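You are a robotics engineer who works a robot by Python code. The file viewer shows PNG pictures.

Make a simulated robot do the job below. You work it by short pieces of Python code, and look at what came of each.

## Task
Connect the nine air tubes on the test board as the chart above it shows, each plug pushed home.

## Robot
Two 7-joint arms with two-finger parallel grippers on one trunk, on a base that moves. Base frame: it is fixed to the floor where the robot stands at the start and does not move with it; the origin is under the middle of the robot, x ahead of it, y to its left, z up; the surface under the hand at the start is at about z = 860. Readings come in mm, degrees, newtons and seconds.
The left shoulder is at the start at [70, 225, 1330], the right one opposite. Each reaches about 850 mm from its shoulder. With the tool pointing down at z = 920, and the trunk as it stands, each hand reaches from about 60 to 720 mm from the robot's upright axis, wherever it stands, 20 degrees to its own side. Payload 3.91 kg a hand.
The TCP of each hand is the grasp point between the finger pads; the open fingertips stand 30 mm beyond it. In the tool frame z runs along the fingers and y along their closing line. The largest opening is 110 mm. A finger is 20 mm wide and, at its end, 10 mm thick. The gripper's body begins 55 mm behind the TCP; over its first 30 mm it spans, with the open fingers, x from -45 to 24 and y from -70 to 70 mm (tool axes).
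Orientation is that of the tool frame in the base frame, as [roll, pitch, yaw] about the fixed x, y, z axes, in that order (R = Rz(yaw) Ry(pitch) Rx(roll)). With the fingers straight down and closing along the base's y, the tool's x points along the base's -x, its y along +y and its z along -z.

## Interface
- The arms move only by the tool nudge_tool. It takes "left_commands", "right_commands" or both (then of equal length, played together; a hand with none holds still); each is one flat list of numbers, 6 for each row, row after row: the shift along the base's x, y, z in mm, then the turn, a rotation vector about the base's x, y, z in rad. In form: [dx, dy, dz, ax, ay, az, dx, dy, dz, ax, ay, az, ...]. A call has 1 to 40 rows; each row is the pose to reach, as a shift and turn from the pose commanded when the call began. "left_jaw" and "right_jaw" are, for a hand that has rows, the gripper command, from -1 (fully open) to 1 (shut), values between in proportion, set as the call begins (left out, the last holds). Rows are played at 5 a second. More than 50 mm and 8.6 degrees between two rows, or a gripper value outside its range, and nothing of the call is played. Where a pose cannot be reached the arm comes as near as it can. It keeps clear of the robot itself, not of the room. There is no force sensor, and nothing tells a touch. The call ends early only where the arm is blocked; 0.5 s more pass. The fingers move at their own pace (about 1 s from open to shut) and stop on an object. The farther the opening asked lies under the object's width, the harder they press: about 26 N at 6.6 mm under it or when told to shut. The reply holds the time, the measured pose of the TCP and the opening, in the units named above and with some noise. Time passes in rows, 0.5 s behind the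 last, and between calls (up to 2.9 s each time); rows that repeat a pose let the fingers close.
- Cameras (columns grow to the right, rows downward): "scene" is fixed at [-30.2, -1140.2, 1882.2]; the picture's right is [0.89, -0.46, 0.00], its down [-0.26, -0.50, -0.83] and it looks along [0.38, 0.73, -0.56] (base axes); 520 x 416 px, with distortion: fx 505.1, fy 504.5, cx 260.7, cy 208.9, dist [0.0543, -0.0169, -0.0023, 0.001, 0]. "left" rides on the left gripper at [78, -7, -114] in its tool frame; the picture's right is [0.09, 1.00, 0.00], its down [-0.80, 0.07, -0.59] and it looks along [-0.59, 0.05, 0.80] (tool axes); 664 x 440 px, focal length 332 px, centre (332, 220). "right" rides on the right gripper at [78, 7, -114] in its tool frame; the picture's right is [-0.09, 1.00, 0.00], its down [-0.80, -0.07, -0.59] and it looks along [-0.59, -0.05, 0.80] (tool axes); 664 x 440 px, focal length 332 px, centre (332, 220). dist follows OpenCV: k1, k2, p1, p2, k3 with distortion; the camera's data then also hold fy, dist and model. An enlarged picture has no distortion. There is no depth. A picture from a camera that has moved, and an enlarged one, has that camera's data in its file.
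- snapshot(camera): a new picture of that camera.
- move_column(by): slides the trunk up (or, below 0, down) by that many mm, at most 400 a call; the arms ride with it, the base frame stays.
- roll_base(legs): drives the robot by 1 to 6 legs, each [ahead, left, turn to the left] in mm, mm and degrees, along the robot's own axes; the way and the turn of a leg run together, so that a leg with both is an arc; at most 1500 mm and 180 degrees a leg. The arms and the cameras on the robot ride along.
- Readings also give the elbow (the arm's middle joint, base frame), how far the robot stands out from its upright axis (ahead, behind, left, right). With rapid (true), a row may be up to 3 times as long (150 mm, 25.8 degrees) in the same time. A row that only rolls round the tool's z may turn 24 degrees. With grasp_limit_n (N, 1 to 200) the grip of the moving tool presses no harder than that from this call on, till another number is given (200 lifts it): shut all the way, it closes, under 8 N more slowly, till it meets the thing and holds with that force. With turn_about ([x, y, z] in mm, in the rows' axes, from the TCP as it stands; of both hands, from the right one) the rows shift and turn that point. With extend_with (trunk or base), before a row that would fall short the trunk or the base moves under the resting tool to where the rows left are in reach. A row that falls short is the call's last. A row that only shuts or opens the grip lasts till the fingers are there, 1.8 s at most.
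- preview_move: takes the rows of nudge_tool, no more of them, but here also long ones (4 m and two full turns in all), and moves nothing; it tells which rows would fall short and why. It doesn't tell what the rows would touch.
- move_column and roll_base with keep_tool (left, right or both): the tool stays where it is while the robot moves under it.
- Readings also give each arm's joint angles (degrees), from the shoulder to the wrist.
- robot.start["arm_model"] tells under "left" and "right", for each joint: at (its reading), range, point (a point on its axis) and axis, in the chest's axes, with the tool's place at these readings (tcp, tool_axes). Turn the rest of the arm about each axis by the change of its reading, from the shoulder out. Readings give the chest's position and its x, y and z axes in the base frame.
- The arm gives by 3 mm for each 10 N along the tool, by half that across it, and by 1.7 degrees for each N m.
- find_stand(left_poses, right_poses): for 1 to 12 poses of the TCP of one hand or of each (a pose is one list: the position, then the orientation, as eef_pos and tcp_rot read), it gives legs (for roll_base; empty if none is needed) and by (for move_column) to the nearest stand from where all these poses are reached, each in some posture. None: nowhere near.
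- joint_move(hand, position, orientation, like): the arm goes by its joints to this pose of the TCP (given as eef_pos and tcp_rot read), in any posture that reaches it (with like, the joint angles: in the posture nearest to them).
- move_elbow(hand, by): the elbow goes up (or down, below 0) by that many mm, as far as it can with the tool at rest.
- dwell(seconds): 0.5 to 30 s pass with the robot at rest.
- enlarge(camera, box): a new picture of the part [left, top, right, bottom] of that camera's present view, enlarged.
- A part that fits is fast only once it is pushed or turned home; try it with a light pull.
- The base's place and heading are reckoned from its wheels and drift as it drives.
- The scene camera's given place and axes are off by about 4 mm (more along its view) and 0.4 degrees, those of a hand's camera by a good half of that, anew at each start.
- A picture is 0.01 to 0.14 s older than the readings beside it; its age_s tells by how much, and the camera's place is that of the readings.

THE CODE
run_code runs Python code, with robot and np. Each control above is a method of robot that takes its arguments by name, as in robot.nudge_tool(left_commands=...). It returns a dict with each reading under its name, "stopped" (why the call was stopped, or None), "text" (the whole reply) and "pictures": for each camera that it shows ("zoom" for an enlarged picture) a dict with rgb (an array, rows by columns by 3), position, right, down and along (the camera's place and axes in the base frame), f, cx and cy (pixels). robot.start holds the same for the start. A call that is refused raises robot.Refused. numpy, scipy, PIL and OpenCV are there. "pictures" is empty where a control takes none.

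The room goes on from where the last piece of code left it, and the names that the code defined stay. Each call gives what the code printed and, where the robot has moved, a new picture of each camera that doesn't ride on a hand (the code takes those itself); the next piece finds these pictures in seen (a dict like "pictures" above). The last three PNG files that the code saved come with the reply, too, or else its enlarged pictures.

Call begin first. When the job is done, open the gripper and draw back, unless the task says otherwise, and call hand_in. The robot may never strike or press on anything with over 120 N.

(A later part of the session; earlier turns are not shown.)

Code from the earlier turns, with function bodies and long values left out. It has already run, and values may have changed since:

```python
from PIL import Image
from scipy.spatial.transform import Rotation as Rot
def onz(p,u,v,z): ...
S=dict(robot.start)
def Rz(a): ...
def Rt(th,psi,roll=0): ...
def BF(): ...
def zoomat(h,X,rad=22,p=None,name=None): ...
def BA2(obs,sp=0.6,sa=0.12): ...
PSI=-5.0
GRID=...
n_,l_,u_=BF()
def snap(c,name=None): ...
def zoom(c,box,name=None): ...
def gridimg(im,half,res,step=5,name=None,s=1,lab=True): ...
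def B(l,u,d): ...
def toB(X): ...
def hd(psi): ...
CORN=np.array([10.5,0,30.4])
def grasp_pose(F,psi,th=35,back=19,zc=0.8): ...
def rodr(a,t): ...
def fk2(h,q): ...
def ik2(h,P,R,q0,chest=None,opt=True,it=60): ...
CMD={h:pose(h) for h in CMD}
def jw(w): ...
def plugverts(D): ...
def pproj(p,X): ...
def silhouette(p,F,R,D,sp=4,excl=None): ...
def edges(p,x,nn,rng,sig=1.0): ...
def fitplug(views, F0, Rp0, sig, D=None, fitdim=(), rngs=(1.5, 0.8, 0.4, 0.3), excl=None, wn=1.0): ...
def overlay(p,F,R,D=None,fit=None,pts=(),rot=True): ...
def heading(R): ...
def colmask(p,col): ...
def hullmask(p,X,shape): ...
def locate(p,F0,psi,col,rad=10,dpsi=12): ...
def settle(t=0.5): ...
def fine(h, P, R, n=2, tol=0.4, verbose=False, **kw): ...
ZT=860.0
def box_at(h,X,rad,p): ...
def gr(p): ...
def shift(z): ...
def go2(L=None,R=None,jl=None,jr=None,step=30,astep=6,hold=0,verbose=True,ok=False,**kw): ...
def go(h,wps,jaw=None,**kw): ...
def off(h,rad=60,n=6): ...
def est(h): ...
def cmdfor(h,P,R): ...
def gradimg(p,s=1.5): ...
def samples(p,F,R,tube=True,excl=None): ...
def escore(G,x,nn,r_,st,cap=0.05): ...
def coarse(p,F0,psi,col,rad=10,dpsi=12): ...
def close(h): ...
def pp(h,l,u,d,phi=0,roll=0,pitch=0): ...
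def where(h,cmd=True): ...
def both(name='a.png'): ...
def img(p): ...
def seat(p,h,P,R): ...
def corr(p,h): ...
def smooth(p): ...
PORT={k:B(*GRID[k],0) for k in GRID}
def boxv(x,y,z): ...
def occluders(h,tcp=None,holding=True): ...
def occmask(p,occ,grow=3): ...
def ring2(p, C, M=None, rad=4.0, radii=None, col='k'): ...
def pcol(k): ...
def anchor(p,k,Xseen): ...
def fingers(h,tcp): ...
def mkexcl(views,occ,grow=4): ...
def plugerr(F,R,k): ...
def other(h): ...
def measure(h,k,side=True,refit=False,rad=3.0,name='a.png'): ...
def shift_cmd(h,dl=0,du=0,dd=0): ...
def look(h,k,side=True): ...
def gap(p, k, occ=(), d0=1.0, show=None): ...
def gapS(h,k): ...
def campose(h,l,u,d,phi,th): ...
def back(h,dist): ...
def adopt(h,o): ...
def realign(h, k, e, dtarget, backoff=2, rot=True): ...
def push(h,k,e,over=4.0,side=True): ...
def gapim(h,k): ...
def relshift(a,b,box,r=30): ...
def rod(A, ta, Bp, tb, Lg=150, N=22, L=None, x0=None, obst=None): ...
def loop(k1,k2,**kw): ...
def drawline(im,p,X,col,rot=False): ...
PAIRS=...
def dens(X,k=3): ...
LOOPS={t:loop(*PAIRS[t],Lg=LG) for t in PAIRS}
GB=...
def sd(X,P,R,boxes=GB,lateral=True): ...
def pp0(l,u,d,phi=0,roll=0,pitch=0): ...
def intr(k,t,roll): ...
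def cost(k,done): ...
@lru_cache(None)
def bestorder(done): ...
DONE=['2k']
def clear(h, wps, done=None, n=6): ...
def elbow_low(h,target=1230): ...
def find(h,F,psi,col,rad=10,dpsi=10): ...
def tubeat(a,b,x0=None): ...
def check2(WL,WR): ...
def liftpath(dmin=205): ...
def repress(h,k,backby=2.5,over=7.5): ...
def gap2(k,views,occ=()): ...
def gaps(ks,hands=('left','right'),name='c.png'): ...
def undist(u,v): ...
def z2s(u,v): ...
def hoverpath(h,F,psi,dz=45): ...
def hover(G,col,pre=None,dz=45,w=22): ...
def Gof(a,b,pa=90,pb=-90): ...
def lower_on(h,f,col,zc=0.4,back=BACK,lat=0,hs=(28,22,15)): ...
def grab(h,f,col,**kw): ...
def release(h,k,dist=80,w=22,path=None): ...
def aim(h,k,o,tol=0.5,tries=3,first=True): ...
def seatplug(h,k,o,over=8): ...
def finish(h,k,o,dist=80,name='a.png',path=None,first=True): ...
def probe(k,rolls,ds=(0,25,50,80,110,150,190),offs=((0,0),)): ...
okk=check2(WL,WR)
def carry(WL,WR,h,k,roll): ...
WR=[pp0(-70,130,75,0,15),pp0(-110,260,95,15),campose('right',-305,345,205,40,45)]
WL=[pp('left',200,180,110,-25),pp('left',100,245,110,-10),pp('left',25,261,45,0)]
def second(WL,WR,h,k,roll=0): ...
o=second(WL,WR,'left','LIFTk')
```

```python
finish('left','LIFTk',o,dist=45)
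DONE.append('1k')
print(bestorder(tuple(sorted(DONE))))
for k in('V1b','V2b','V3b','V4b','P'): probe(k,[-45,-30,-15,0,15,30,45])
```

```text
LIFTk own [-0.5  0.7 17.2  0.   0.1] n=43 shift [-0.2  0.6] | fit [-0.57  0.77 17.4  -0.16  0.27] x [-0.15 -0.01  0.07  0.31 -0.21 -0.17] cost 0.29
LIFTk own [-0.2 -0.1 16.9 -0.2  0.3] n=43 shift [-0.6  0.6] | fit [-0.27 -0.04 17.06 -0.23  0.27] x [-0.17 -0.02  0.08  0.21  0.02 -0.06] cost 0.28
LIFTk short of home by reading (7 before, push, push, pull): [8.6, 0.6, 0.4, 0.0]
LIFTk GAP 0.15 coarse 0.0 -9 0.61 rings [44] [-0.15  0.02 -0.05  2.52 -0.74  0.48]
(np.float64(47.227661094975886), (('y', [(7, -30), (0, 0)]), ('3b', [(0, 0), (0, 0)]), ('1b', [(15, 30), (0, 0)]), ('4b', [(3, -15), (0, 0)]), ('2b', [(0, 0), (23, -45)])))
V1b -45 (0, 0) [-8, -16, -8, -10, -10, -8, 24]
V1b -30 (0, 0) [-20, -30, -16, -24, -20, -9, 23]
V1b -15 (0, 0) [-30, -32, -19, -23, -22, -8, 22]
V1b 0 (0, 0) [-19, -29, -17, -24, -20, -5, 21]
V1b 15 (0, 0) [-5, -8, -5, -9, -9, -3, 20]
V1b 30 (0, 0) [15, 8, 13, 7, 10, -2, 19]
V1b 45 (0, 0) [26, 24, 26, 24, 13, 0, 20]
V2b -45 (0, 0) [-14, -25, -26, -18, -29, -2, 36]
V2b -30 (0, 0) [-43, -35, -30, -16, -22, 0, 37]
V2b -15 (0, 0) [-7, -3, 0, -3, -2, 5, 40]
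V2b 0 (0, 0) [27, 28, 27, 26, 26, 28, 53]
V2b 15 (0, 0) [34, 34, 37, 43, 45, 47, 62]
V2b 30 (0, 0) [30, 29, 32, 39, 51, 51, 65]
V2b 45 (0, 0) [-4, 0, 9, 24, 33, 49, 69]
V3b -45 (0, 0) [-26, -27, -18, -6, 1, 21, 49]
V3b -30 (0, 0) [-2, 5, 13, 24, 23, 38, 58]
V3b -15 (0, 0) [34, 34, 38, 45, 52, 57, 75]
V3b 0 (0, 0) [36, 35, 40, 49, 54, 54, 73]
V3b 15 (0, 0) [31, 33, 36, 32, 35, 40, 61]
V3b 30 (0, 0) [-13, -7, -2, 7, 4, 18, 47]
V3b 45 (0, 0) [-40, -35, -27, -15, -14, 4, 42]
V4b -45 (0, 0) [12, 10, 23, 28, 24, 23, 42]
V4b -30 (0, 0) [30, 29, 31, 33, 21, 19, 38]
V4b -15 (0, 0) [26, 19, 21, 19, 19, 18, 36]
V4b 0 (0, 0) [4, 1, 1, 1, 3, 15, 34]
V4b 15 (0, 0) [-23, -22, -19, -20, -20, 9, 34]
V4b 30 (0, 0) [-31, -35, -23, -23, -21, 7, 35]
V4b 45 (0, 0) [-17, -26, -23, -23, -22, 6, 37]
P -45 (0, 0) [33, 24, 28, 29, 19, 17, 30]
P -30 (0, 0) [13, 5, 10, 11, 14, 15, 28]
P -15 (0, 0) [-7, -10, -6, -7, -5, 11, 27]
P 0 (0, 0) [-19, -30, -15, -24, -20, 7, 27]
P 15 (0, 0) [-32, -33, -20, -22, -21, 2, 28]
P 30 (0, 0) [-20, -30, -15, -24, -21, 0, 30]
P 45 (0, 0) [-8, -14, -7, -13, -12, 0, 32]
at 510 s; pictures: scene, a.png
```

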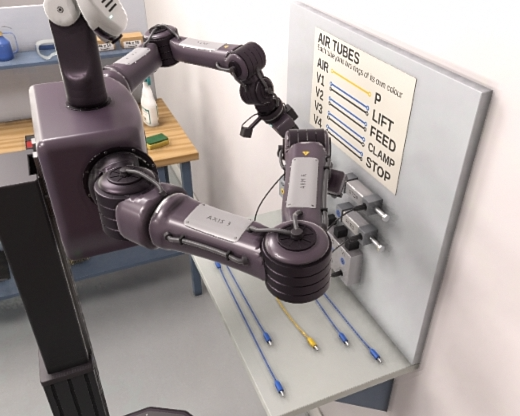

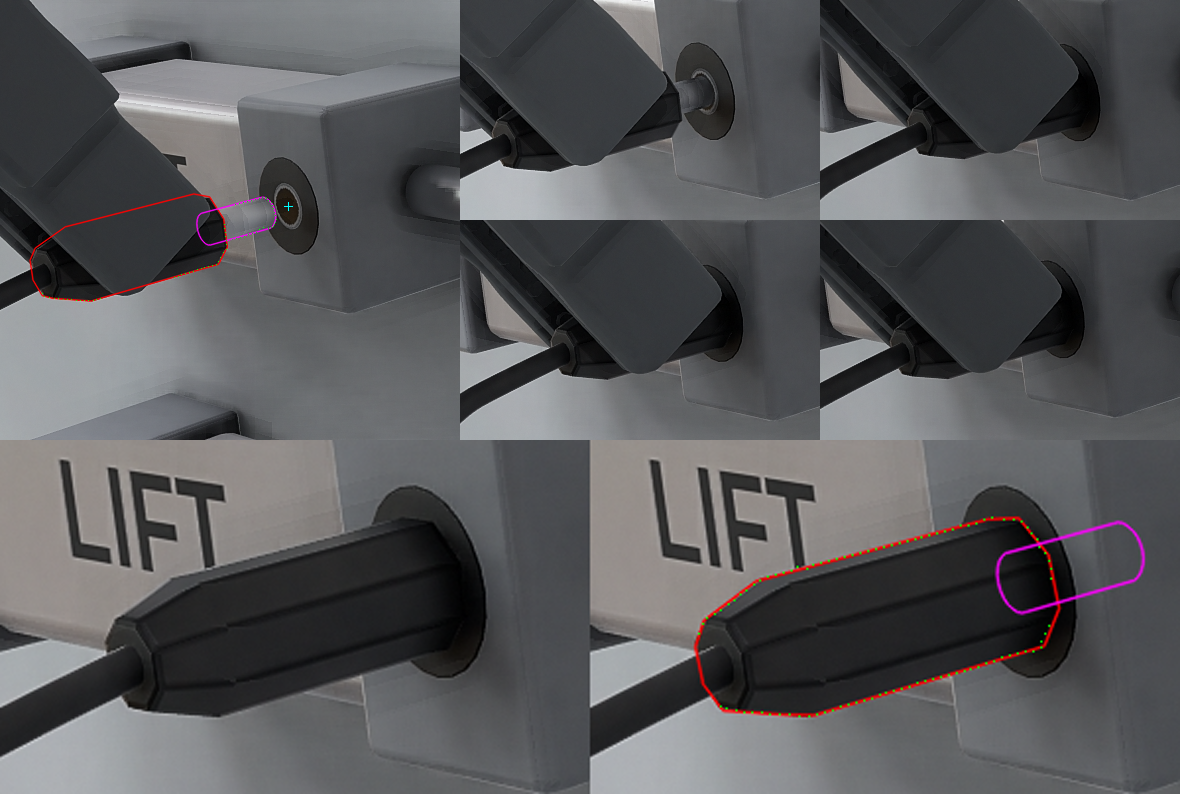

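```python
def rgrasp(F,psi,th=30,zc=0.8):
    t=np.tan(np.radians(th)); cen=(-6*t+min(6/t,21/np.cos(np.radians(th))-6*t))/2
    R=Rt(th,psi+180); c=np.array([F[0],F[1],ZT+zc])+(cen-12)*hd(psi)
    return c-R@CORN,R
def rhover(G,col,ths,pre=None,dz=40,w=26,rad=14,dpsi=14):
    W={}
    for h in G:
        P,R=rgrasp(*G[h],ths[h]); W[h]=(pre[h] if pre else [])+[(P+[0,0,dz],R)]; clear(h,W[h])
    assert go2(W['left'],W['right'],preview=True,step=45,astep=8)
    go2(W['left'],W['right'],jl=jw(w),jr=jw(w),step=28,astep=6.5,hold=1); settle(); both('b.png')
    FF={h:find(h,*G[h],col,rad=rad,dpsi=dpsi) for h in G}
    Image.fromarray(np.hstack([FF[h]['im'] for h in FF])).save('a.png'); return FF
pre={'left':[pp0(160,270,100,-15),pp0(200,60,150,-55)],'right':[pp0(-350,290,100,35),pp0(-370,60,150,60)]}
ths={'left':30,'right':30}
FF=rhover(Gof((167,149),(-328,146),88,-84),'y',ths,pre)
```

```text
left clear (loop,plug,plane,table): [(29, 35, 42, 347), (122, 148, 102, 137), (125, 169, 90, 41)]
right clear (loop,plug,plane,table): [(39, 51, 65, 367), (96, 128, 90, 137), (76, 121, 82, 41)]
left at [543.   66.1 934.8] err [-0.4  0.7  2.4] ang [ 0.   0.3 -0.1] w 25.4 q [  76.   52. -124.   73.  -32.   31.   26.]
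right at [ 504.  -422.5  934.7] err [0.5 0.7 2.3] ang [ 0.  -0.3  0.1] w 25.6 q [  69.   46. -108.   77.  -40.   19.   27.]
left plug [541.6  72.4 866.3] 84.8 score 0.96 board [171.4 -76.7 151.5]
right plug [ 496.7 -423.6  866.3] -88.8 score 0.93 board [-326.6  -76.7  153. ]
at 516 s; pictures: scene, b.png, a.png
```

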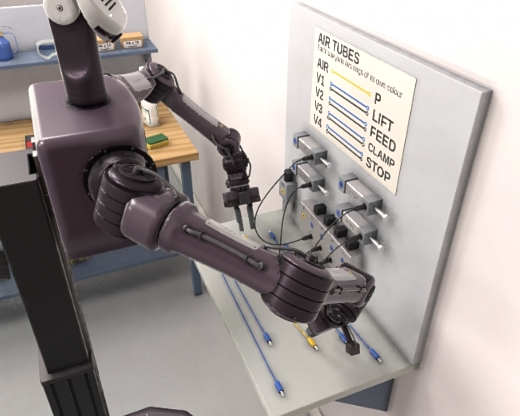

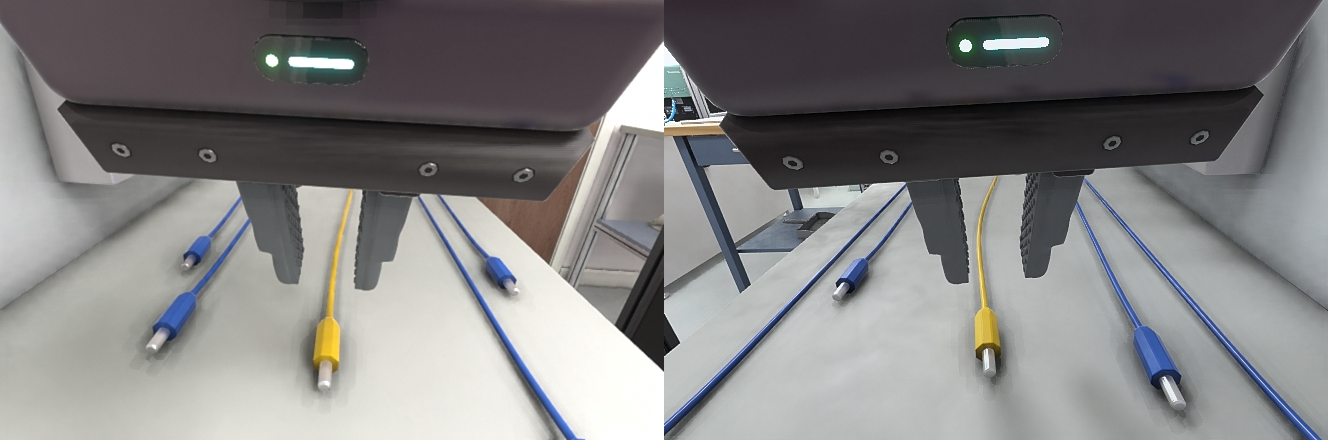

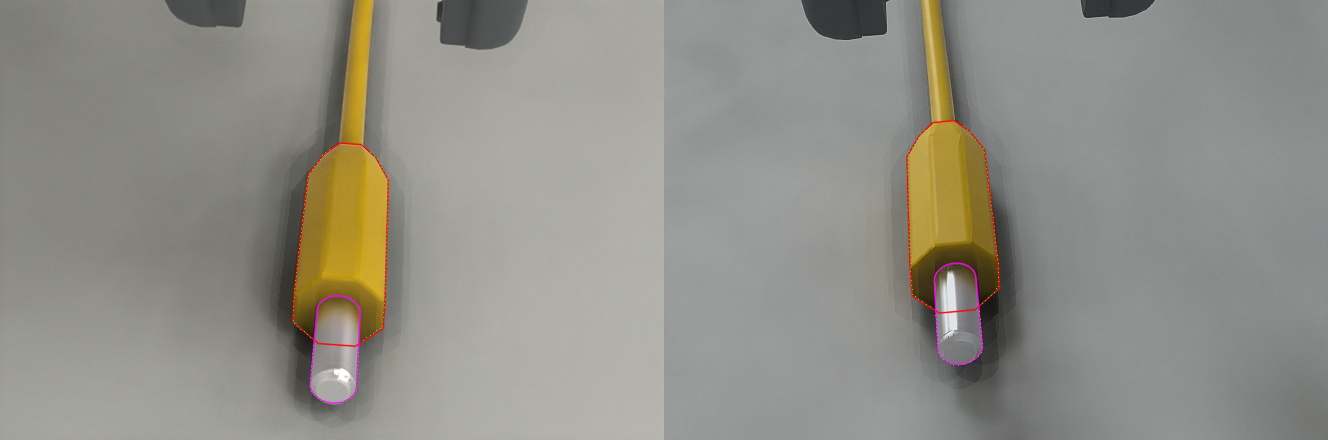

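```python
def pickclear(lL,d,done=None):
    X=np.vstack([dens(LOOPS[t]) for t in (done or DONE)])
    return [int(min(sd(X,*pp0(l,u,d,phi)).min() for u in(-77,-55,-32))-2) for l,phi in((lL,90),(lL-500,-90))]
for lL in range(80,260,20): print(lL,pickclear(lL,209),pickclear(lL,231,DONE+['y','3b']))
RG={}
def rgrab(FF,ths):
    W={h:rgrasp(FF[h]['F'],FF[h]['psi'],ths[h]) for h in FF}
    for dz in(22,12):
        go2(*[cmdfor(h,W[h][0]+[0,0,dz],W[h][1]) for h in('left','right')],step=7,verbose=False)
    go2(*[cmdfor(h,*W[h]) for h in('left','right')],step=3.5,hold=1,verbose=False)
    go2(CMD['left'],CMD['right'],jl=1,jr=1,hold=6)
    for h in FF:
        assert 10.5<S[h+'_grip_width']<13.5
        RG[h]=(CMD[h][0].copy(),CMD[h][1].copy(),FF[h]['F'].copy(),FF[h]['psi'])
def rpose(h,l,d,dz):
    P,R,F,psi=RG[h]; dR=Rz(PSI+(90 if h=='left' else -90)-psi); T=B(l,0,d); T[2]=F[2]+dz
    return T+dR@(P-F),dR@R
def relocate(lL,d,hgt=36,span=498.5):
    a,b=toB(RG['left'][2]),toB(RG['right'][2]); c=(a[0]+b[0])/2; dd=a[2]-b[2]; half=np.sqrt(span**2-dd**2)/2
    up1={h:(RG[h][0]+[0,0,6]+(-0.7 if h=='left' else 0.7)*l_,RG[h][1]) for h in RG}
    WL=[up1['left'],rpose('left',c+half,a[2],hgt),rpose('left',lL,d,hgt),rpose('left',lL,d,6),rpose('left',lL,d,0.3)]
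    WR=[up1['right'],rpose('right',c-half,b[2],hgt),rpose('right',lL-span,d,hgt),rpose('right',lL-span,d,6),rpose('right',lL-span,d,0.3)]
    clear('left',WL);clear('right',WR); assert go2(WL,WR,preview=True)
    go2(WL[:2],WR[:2],step=8,astep=3,verbose=False,hold=1); both('b.png')
    go2(WL[2:3],WR[2:3],step=14,astep=3,verbose=False,hold=2)
    go2(WL[3:],WR[3:],step=6,verbose=False,hold=2)
    go2(CMD['left'],CMD['right'],jl=jw(18),jr=jw(18),hold=5,verbose=False)
    go2(*[(CMD[h][0]+[0,0,40],CMD[h][1]) for h in('left','right')],step=8,hold=1); both('a.png')
```

```text
80 [-22, -1] [-1, 19]
100 [-22, -3] [-1, 18]
120 [-10, -3] [0, 18]
140 [-9, -3] [4, 14]
160 [-9, -4] [12, 5]
180 [-9, -16] [12, 4]
200 [-7, -17] [12, 4]
220 [1, -16] [15, 4]
240 [18, -10] [25, 5]
at 516 s; pictures: none, as the robot has not moved
```

```python
rgrab(FF,ths)
relocate(240,209,hgt=25)
```

```text
left at [542.1  68.3 891.6] err [ 0.5 -0.7  1.2] ang [0.  0.3 0.1] w 11.4 q [  69.   49. -122.   66.  -28.   32.   27.]
right at [ 497.6 -421.7  892.2] err [ 0.7 -0.4  2.2] ang [ 0.1 -0.3  0. ] w 11.6 q [  64.   42. -109.   71.  -37.   20.   25.]
left clear (loop,plug,plane,table): [(132, 165, 95, 0), (131, 166, 95, 8), (143, 184, 105, 24), (200, 253, 153, 5), (203, 253, 153, -1)]
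right clear (loop,plug,plane,table): [(81, 140, 88, 0), (80, 137, 90, 8), (20, 134, 105, 24), (21, 138, 152, 5), (25, 137, 152, -1)]
left at [490.6 143.2 933.9] err [0.3 0.8 3.2] ang [-0.1  0.2 -0.1] w 18.7 q [  76.   65. -125.   78.  -32.   32.   19.]
right at [ 446.7 -349.9  932.4] err [-0.6 -1.4  2.1] ang [-0.4  0.1  0.4] w 18.5 q [  63.   48. -106.   94.  -35.    3.   39.]
at 531 s; pictures: scene, b.png, a.png
```

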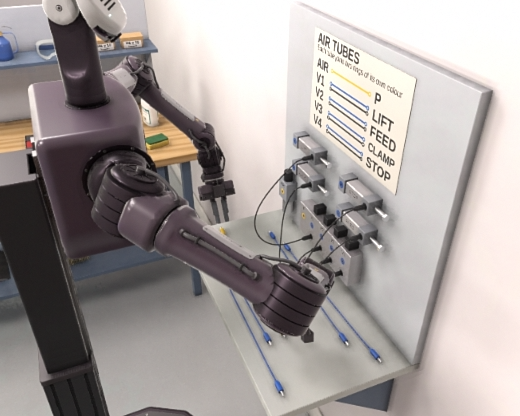

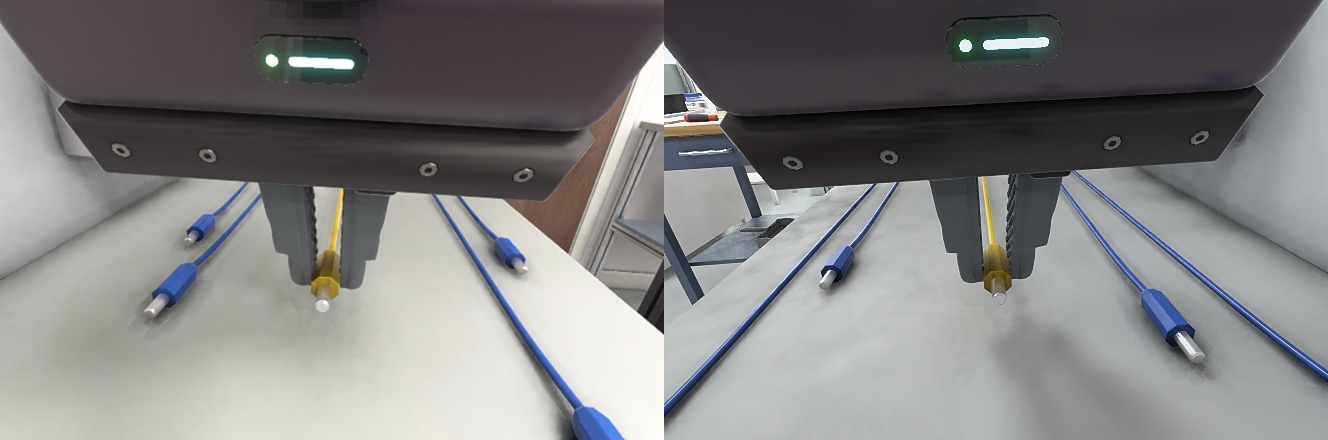

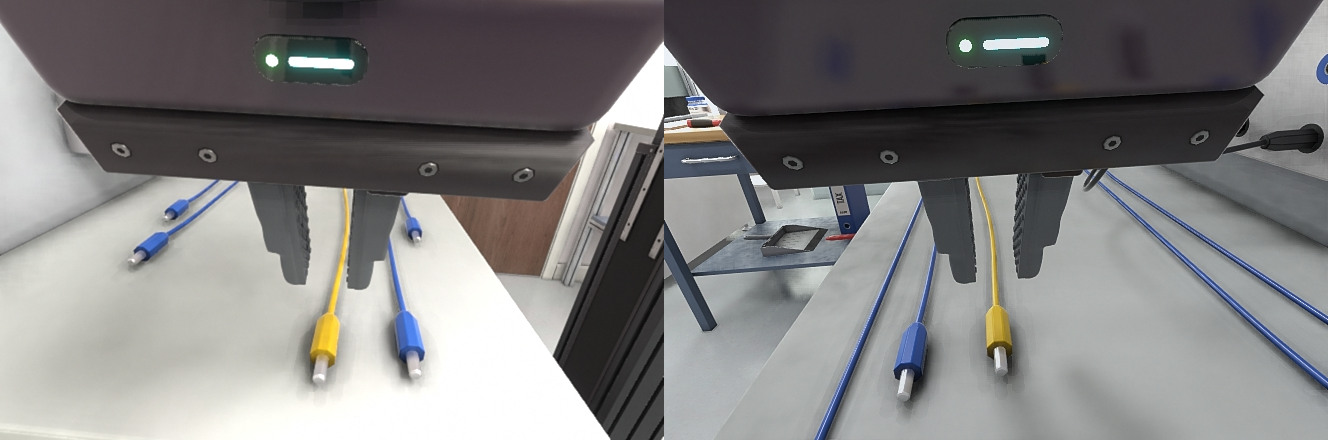

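```python
OB=[((-222,88),(-28,108),(-45,0)),((185,235),(-70,118),(-45,0)),((-325,-112),(148,286),(-45,0)),((-55,158),(148,286),(-45,0)),((-460,290),(-83,700),(-80,-40))]
def surf(b,s=12):
    g=[np.linspace(a,c,max(2,int((c-a)/s)+1)) for a,c in b]; X=np.array(np.meshgrid(*g,indexing='ij')).reshape(3,-1).T
    bb=np.array(b); return X[((X==bb[:,0])|(X==bb[:,1])).any(1)]
GS=np.vstack([surf(b) for b in GB])
def clear(h,wps,done=None,n=6):
    done=DONE if done is None else done
    X=np.vstack([dens(LOOPS[t]) for t in done]); PLG=np.array([PORT[k]-n_*d for t in done for k in PAIRS[t] for d in(5,15,25)])
    p0,Ra=CMD[h]; out=[]
    for P,R in wps:
        rv=Rot.from_matrix(R@Ra.T).as_rotvec(); m=[]
        for s in np.arange(1,n+1)/n:
            Pi=p0+(P-p0)*s; Ri=Rot.from_rotvec(rv*s).as_matrix()@Ra; b=toB(Pi+GS@Ri.T)
            m.append((sd(X,Pi,Ri).min()-2,sd(PLG,Pi,Ri).min()-7,sd(b,np.zeros(3),np.eye(3),OB).min(),b[:,1].min()+83))
        out.append(np.min(m,0).round()); p0,Ra=P,R
    print(h,'clear (loop,plug,board,table):',[tuple(int(v) for v in o) for o in out]); return np.array(out)
pl,pr=snap('left'),snap('right')
f=locate(zoomat('left',B(142,-77,60),rad=28),B(155,-77,60),PSI+88,'b',rad=14); print(toB(f['F']),f['psi']-PSI,f['score'])
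f1=locate(zoomat('left',B(70,-77,44),rad=28),B(84,-77,44),PSI+90,'b',rad=12); print(toB(f1['F']),f1['psi']-PSI,f1['score'])
print(toB(onz(pl,664-100,440-247,ZT)),toB(onz(pl,664-5,440-268,ZT)))
ths={'left':5,'right':30}
G=Gof(toB(f['F'])[[0,2]],(-350,70),f['psi']-PSI,-92)
pre={'left':[pp0(190,-10,150,-90)],'right':[pp0(-350,-20,180,90)]}
for h in G:
    P,R=rgrasp(*G[h],ths[h]); clear(h,pre[h]+[(P+[0,0,40],R),(P,R)])
Image.fromarray(img(pl)).save('a.png')
```

```text
[155.9 -76.7  64.8] 88.84419599444409 0.7731653657546054
[ 79.7 -76.7  47.3] 92.18512146487069 0.7142051680549318
[139.8 -83.   18.7] [178. -83. -23.]
left clear (loop,plug,board,table): [(178, 211, 94, 44), (68, 77, 10, 41), (69, 80, 10, 1)]
right clear (loop,plug,board,table): [(33, 139, 141, 42), (100, 116, 54, 41), (101, 119, 54, 1)]
at 531 s; pictures: a.png
```

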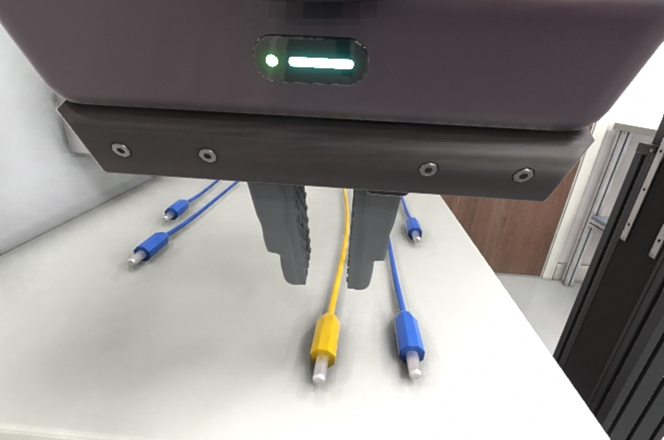

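```python
ths={'left':1,'right':30}
FF=rhover(G,'b',ths,pre,w=24)
zoom('scene',[190,120,420,370],'c.png');
```

```text
left clear (loop,plug,board,table): [(178, 211, 94, 44), (57, 69, 15, 41)]
right clear (loop,plug,board,table): [(33, 139, 141, 42), (100, 116, 54, 41)]
left at [625.3  37.3 931.6] err [-0.  -0.6  0.2] ang [ 0.1 -0.   0.1] w 23.5 q [  80.   29. -125.   59.  -50.   12.   35.]
right at [ 576.9 -452.9  934.5] err [-0.7 -1.2  2.1] ang [-0.1 -0.2  0.3] w 23.8 q [  68.   37. -106.   58.  -42.   26.   29.]
left plug [627.6  49.7 866.3] 84.1 score 0.95 board [156.3 -76.7  63.9]
right plug [ 574.5 -446.8  866.3] -96.0 score 0.84 board [-342.9  -76.7   73.5]
at 535 s; pictures: scene, b.png, a.png, c.png
```

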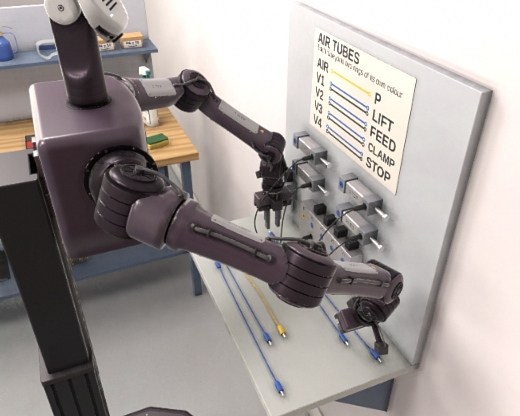

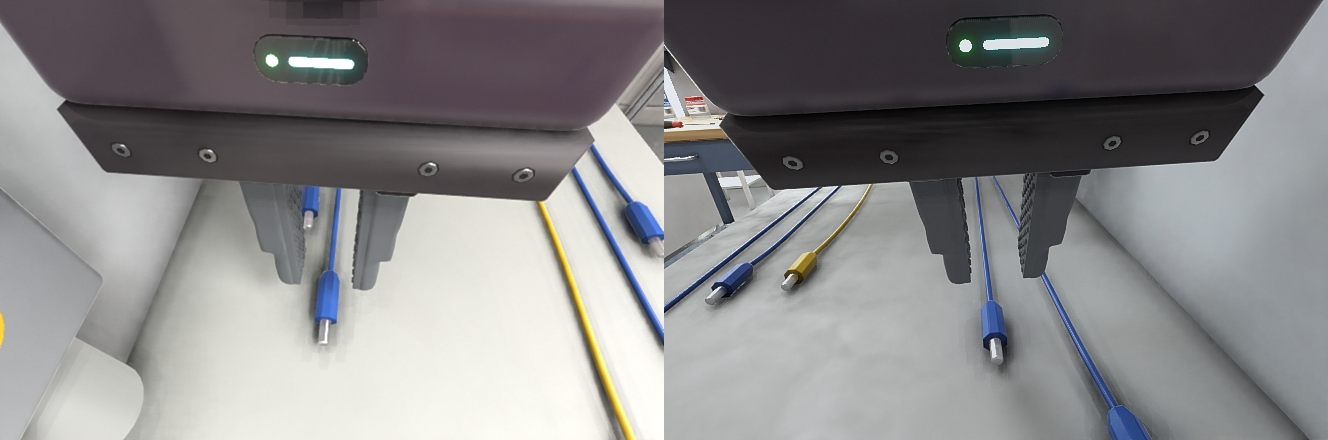

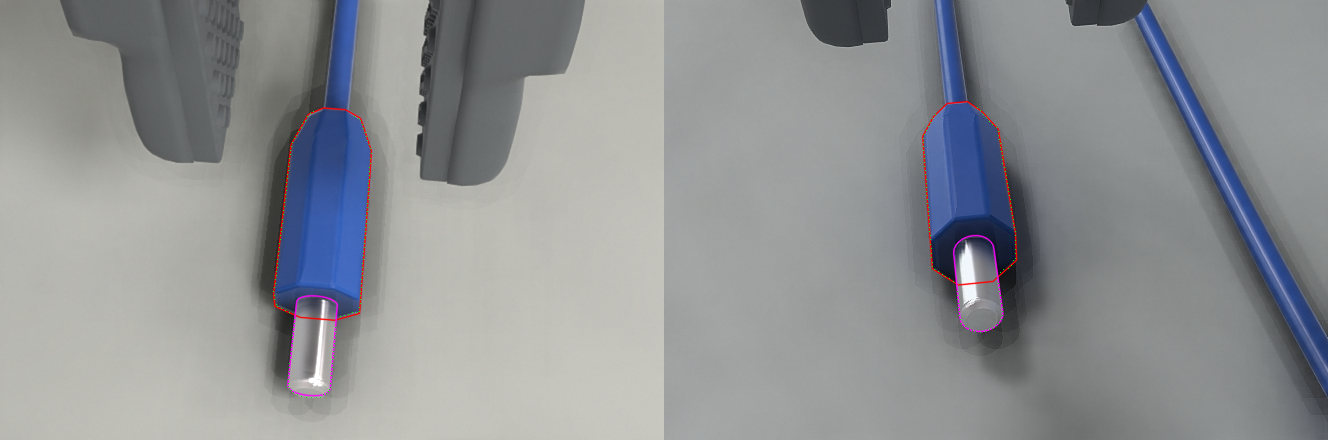

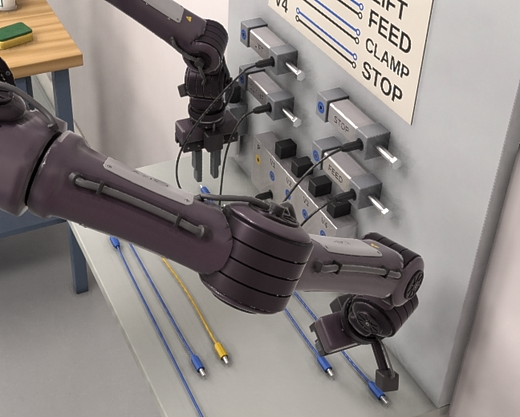

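```python
rgrab(FF,ths)
relocate(150,307,hgt=34,span=499.0)
```

```text
left at [626.2  37.7 890.3] err [ 0.1 -1.   0.9] ang [-0.  -0.2 -0. ] w 11.3 q [  73.   26. -123.   50.  -48.   12.   32.]
right at [ 575.  -444.8  891.5] err [-0.4 -1.7  1.6] ang [-0.1 -0.1  0.2] w 11.3 q [  65.   31. -110.   50.  -37.   30.   29.]
left clear (loop,plug,board,table): [(64, 74, 15, 0), (59, 74, 15, 10), (54, 82, 50, 33), (105, 239, 252, 5), (107, 239, 252, -1)]
right clear (loop,plug,board,table): [(101, 126, 57, 0), (94, 112, 57, 9), (94, 126, 79, 33), (133, 258, 258, 5), (139, 266, 264, -1)]
left at [385.1  53.7 932.6] err [1.6 0.1 2.9] ang [-0.  -0.1 -0. ] w 18.4 q [  74.   63. -122.  112.  -47.  -22.   42.]
right at [ 342.9 -429.9  931.9] err [ 0.8 -1.1  1.7] ang [-0.2  0.2  0.2] w 18.3 q [  60.   69. -111.  108.  -29.    2.   29.]
at 553 s; pictures: scene, b.png, a.png
```

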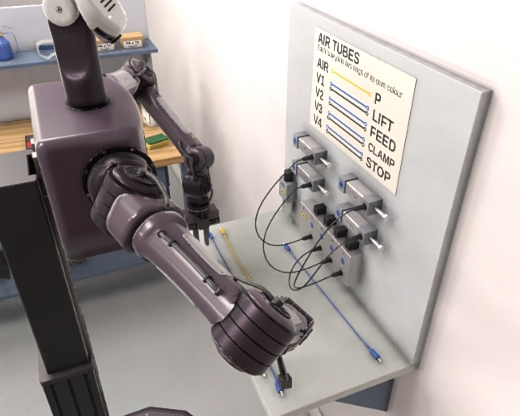

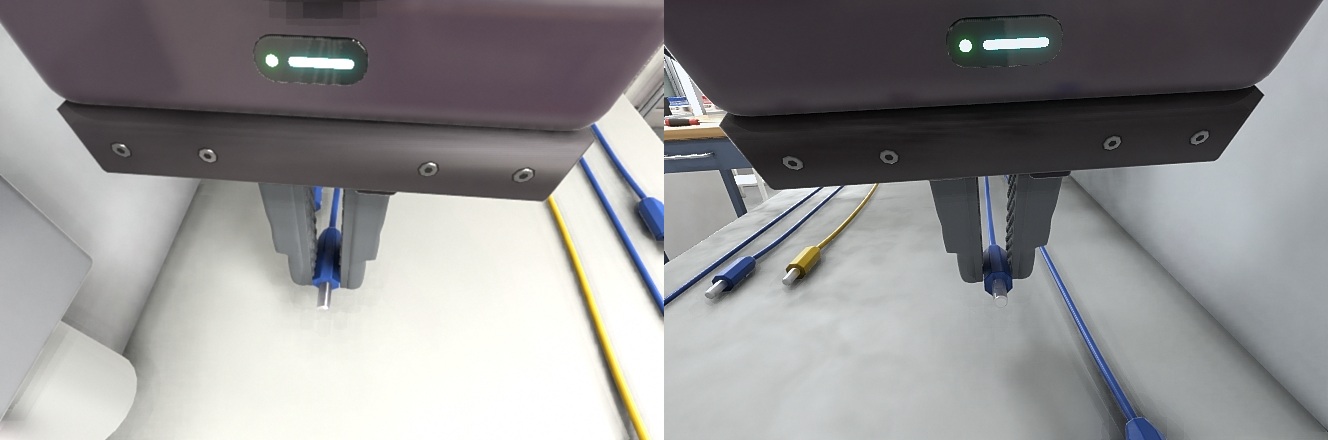

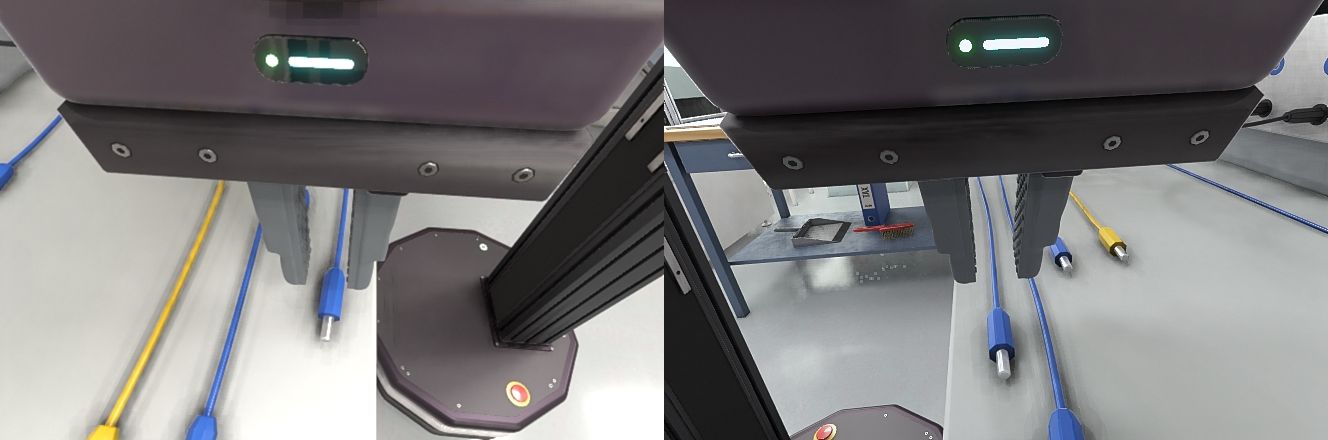

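```python
def tip(l,d,z,phi,th=35):
    R=Rt(th,PSI+phi); c=B(l,0,d); c[2]=ZT+z; return c-R@CORN,R
WL=[tip(130,200,70,-45,25),tip(90,110,45,-15),tip(70,40,32,-10)]
WR=[tip(-380,200,70,50),tip(-405,110,45,15),tip(-407,20,32,10)]
clear('left',WL+[tip(68,28,20,-10),tip(68,28,1.5,-10),tip(68,85,1.5,-10)]); clear('right',WR+[tip(-407,8,20,10),tip(-407,8,1.5,10),tip(-407,75,1.5,10)])
assert go2(WL,WR,preview=True,step=45,astep=8)
go2(WL,WR,jl=jw(6),jr=jw(6),step=22,astep=6,hold=1); settle(); both('b.png')
G=Gof((80,47),(-419,27),92,-90)
FF={h:find(h,*G[h],'b',rad=14) for h in G}
Image.fromarray(np.hstack([FF[h]['im'] for h in FF])).save('a.png')
```

```text
left clear (loop,plug,board,table): [(78, 185, 152, 44), (10, 95, 90, 45), (2, 48, 23, 32), (7, 37, 19, 20), (8, 22, 22, 2), (-2, 28, 37, 2)]
right clear (loop,plug,board,table): [(131, 226, 194, 44), (112, 176, 128, 45), (117, 134, 40, 32), (123, 134, 28, 20), (130, 139, 28, 2), (122, 151, 39, 2)]
left at [634.6 -36.5 926.2] err [-0.7 -0.4  3.3] ang [-0.1  0.  -0.1] w 6.9 q [  61.   44. -104.   82.  -17.  -27.  102.]
right at [ 612.1 -516.4  924.6] err [-1.3 -0.4  1.7] ang [-0.1 -0.2 -0.1] w 6.9 q [ 55.  49. -95.  77. -18. -20.  93.]
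left plug [637.9 -28.2 866.3] 87.1 score 0.85 board [ 79.6 -76.7  46.8]
right plug [ 613.8 -527.4  866.3] -92.9 score 0.85 board [-419.8  -76.7   27.3]
at 558 s; pictures: scene, b.png, a.png
```

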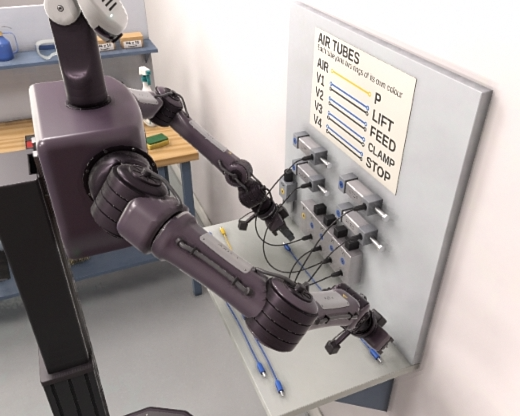

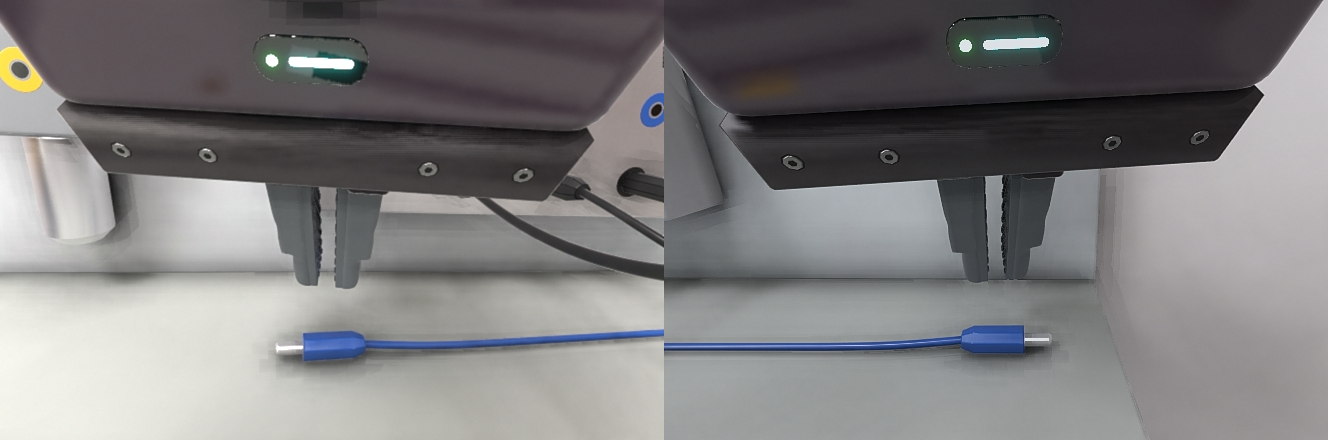

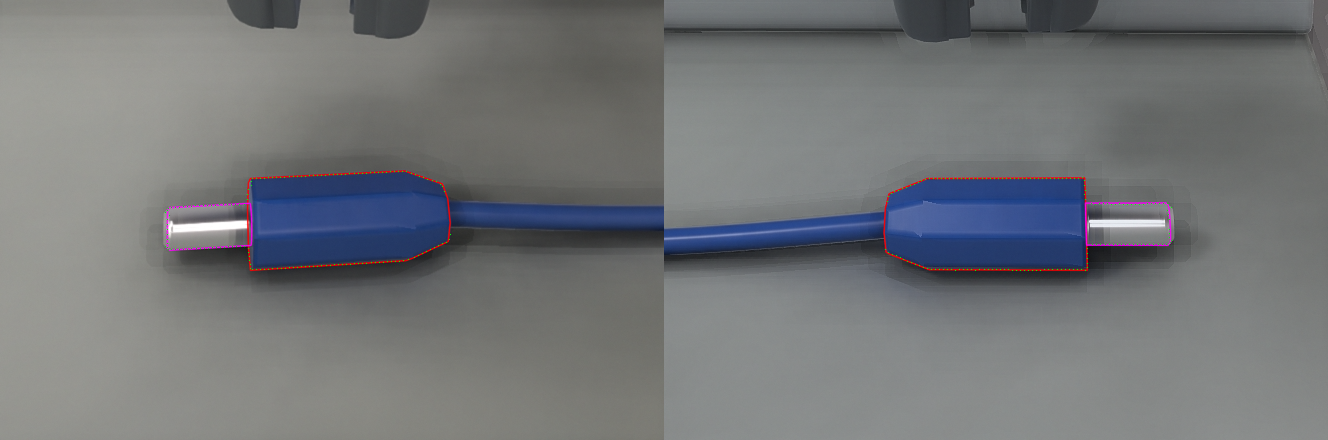

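```python
def seq(h,lst): return [cmdfor(h,*tip(*a)) for a in lst]
WL=seq('left',[(67,27,22,-8),(67,27,1.5,-8),(67,68,1.5,-8)]); WR=seq('right',[(-407,8,22,8),(-407,8,1.5,8),(-407,58,1.5,8)])
go2(WL,WR,step=5,hold=1); both('c.png')
WL=[tip(67,60,4,-8),tip(70,60,35,-10)]; WR=[tip(-407,50,4,8),tip(-407,50,35,10)]
go2(WL,WR,step=6,hold=1,verbose=False); settle(); both('b.png')
G=Gof((78,82),(-418,72),88,-88)
FF={h:find(h,*G[h],'b',rad=14,dpsi=20) for h in G}
Image.fromarray(np.hstack([FF[h]['im'] for h in FF])).save('a.png')
```

```text
left at [608.  -36.6 892.2] err [ 1.1 -0.8  2.4] ang [-0.4 -0.3  0.2] w 6.9 q [  56.   43. -106.   82.  -10.  -30.  101.]
right at [ 577.6 -512.6  893.4] err [ 1.1 -0.5  2.9] ang [ 0.2 -0.3 -0. ] w 6.8 q [ 52.  50. -98.  79. -11. -23.  94.]
left plug [602.4 -26.9 866.3] 97.1 score 0.87 board [ 77.8 -76.7  82.3]
right plug [ 570.2 -519.5  866.3] -107.6 score 0.9 board [-415.8  -76.7   71.4]
at 565 s; pictures: scene, c.png, b.png, a.png
```

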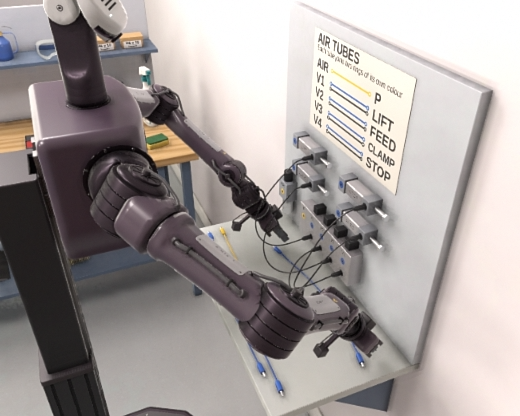

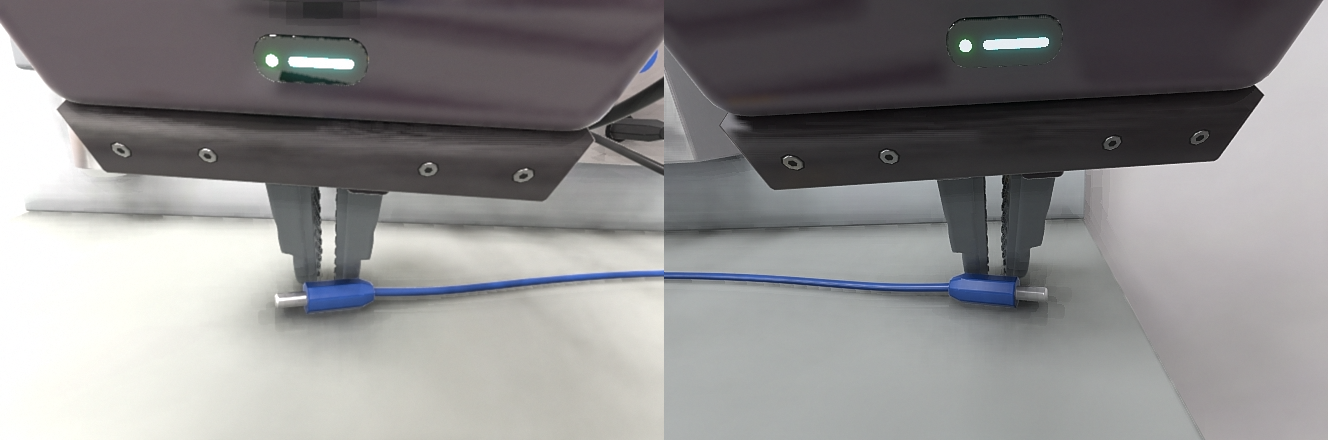

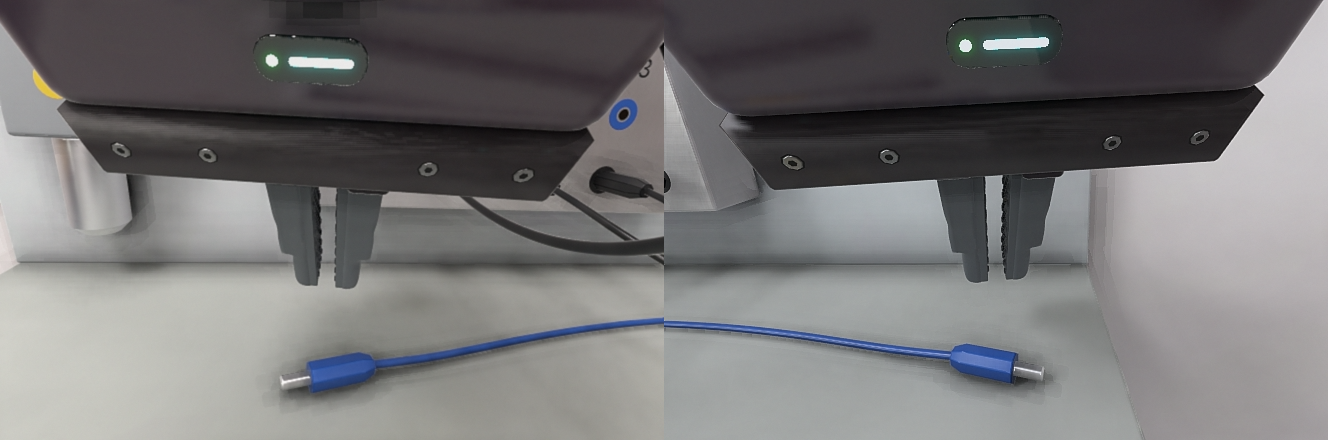

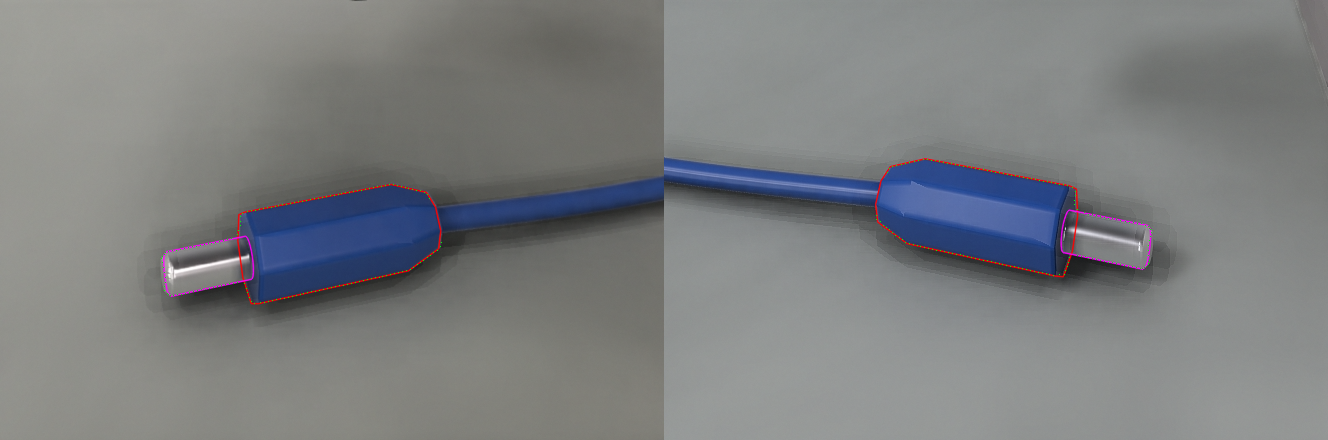

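```python
G={h:(FF[h]['F'][:2],FF[h]['psi']) for h in FF}; ths={'left':30,'right':30}
pre={'left':[tip(95,85,42,-45,32)],'right':[tip(-412,75,42,45,32)]}
FF=rhover(G,'b',ths,pre,dz=36,w=24,rad=8,dpsi=6)
for h in FF: clear(h,[rgrasp(FF[h]['F'],FF[h]['psi'],30)])
```

```text
left clear (loop,plug,board,table): [(2, 60, 43, 36), (29, 67, 25, 37)]
right clear (loop,plug,board,table): [(121, 151, 72, 36), (139, 177, 54, 37)]
left at [604.  -28.6 929.8] err [1.3 0.7 1.4] ang [ 0.1 -0.2  0.1] w 23.9 q [  75.   40. -122.   69.  -24.   23.   50.]
right at [ 570.8 -518.1  930.2] err [-0.1 -0.9  1.8] ang [-0.  -0.1  0.3] w 24.0 q [  70.   44. -113.   61.  -33.   29.   39.]
left plug [601.7 -26.9 866.3] 97.2 score 0.95 board [ 77.7 -76.7  83. ]
right plug [ 568.7 -519.5  866.3] -107.3 score 0.95 board [-415.9  -76.7   72.9]
left clear (loop,plug,board,table): [(31, 70, 25, 1)]
right clear (loop,plug,board,table): [(158, 181, 54, 1)]
at 568 s; pictures: scene, b.png, a.png
```

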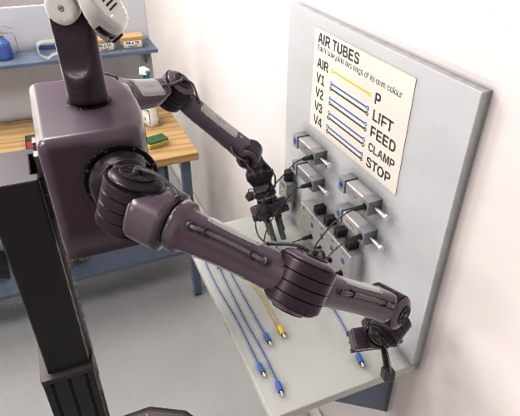

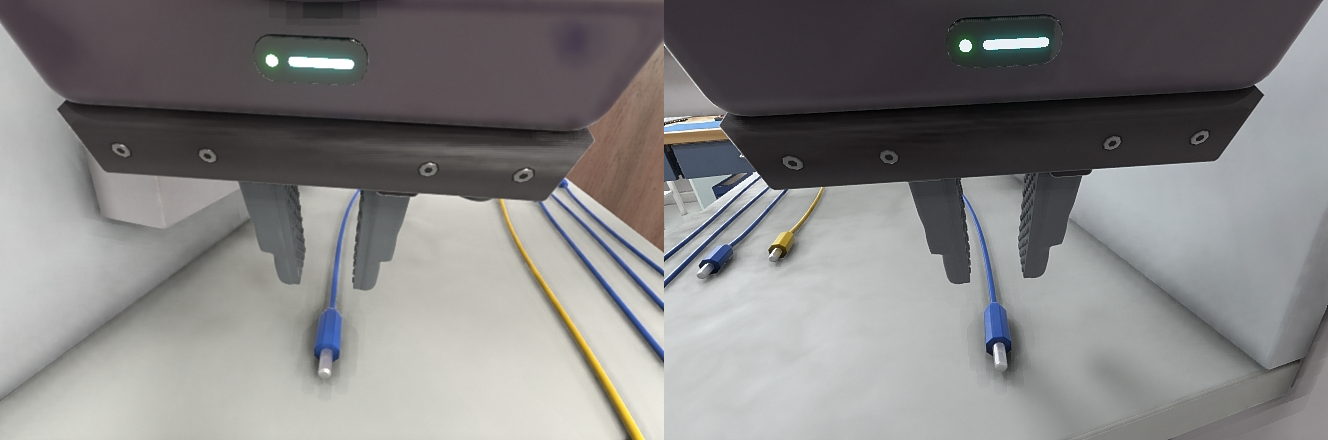

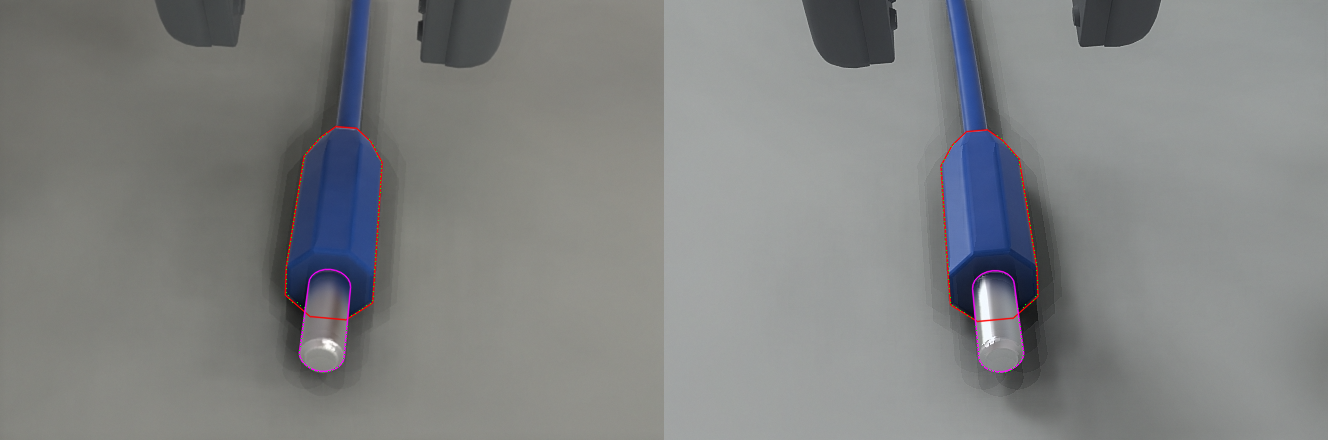

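```python
pl,pr=snap('left'),snap('right')
def tubepts(p,col,z=ZT+2,dr=(150,330)):
    M=colmask(p,col)>0.5; out=[]
    for l in np.arange(-400,250,40):
        ds=np.arange(*dr,0.5); X=np.array([B(l,0,d) for d in ds]); X[:,2]=z; uv=np.round(pproj(p,X)).astype(int)
        ok=(uv[:,0]>0)&(uv[:,0]<664)&(uv[:,1]>0)&(uv[:,1]<440)&((X-p['position'])@p['along']>20); m=np.zeros(len(ds),bool); m[ok]=M[uv[ok,1],uv[ok,0]]
        from scipy.ndimage import label
        lab,n=label(m)
        if n: out.append((int(l),[round(float(ds[lab==i+1].mean())) for i in range(n)]))
    return out
for p in(pl,pr): print('y',tubepts(p,'y')); print('b',tubepts(p,'b'))
rgrab(FF,ths)
```

```text
y [(-200, [209]), (-160, [206]), (-120, [206, 208]), (-80, [206]), (-40, [209]), (0, [212]), (40, [215])]
b [(-360, [319]), (-320, [310]), (-280, [306]), (-240, [282, 304]), (-200, [255, 282, 303]), (-160, [254, 283, 304]), (-120, [254, 282, 305]), (-80, [254, 282]), (-40, [254, 280]), (0, [254])]
y [(-240, [214, 222]), (-200, [212]), (-160, [208]), (-120, [208]), (-80, [208])]
b [(-240, [261, 268, 284]), (-200, [258, 285, 306]), (-160, [256, 284, 306]), (-120, [256, 284, 306, 308]), (-80, [256, 283, 310]), (-40, [283, 312]), (0, [313])]
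left at [602.  -29.  892.4] err [ 0.8 -0.5  1.5] ang [-0.  -0.1  0.2] w 11.3 q [  70.   36. -121.   62.  -22.   25.   49.]
right at [ 570.6 -516.9  890.8] err [ 1.4 -0.4  0.5] ang [-0.3 -0.1  0. ] w 11.6 q [  65.   39. -113.   52.  -29.   31.   38.]
at 574 s; pictures: scene
```

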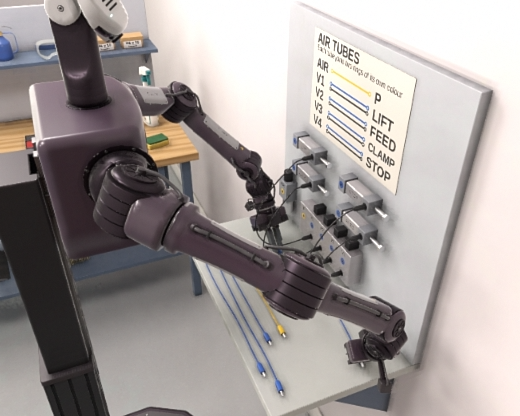

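```python
relocate(140,234,hgt=34,span=498.8)
```

```text
left clear (loop,plug,board,table): [(41, 70, 26, 1), (41, 70, 26, 10), (51, 90, 53, 34), (107, 194, 178, 6), (111, 193, 178, 0)]
right clear (loop,plug,board,table): [(164, 193, 55, 0), (165, 178, 56, 10), (114, 175, 84, 33), (115, 207, 192, 5), (122, 216, 199, -1)]
left at [456.6  46.7 933.5] err [ 0.8 -0.2  2.3] ang [-0.  -0.   0.3] w 18.3 q [  73.   64. -122.   93.  -30.   18.   28.]
right at [ 413.7 -446.3  934.3] err [ 0.7 -0.7  3.7] ang [-0.2  0.1  0.3] w 18.4 q [  72.   60. -120.   97.  -29.   11.   33.]
at 587 s; pictures: scene, b.png, a.png
```

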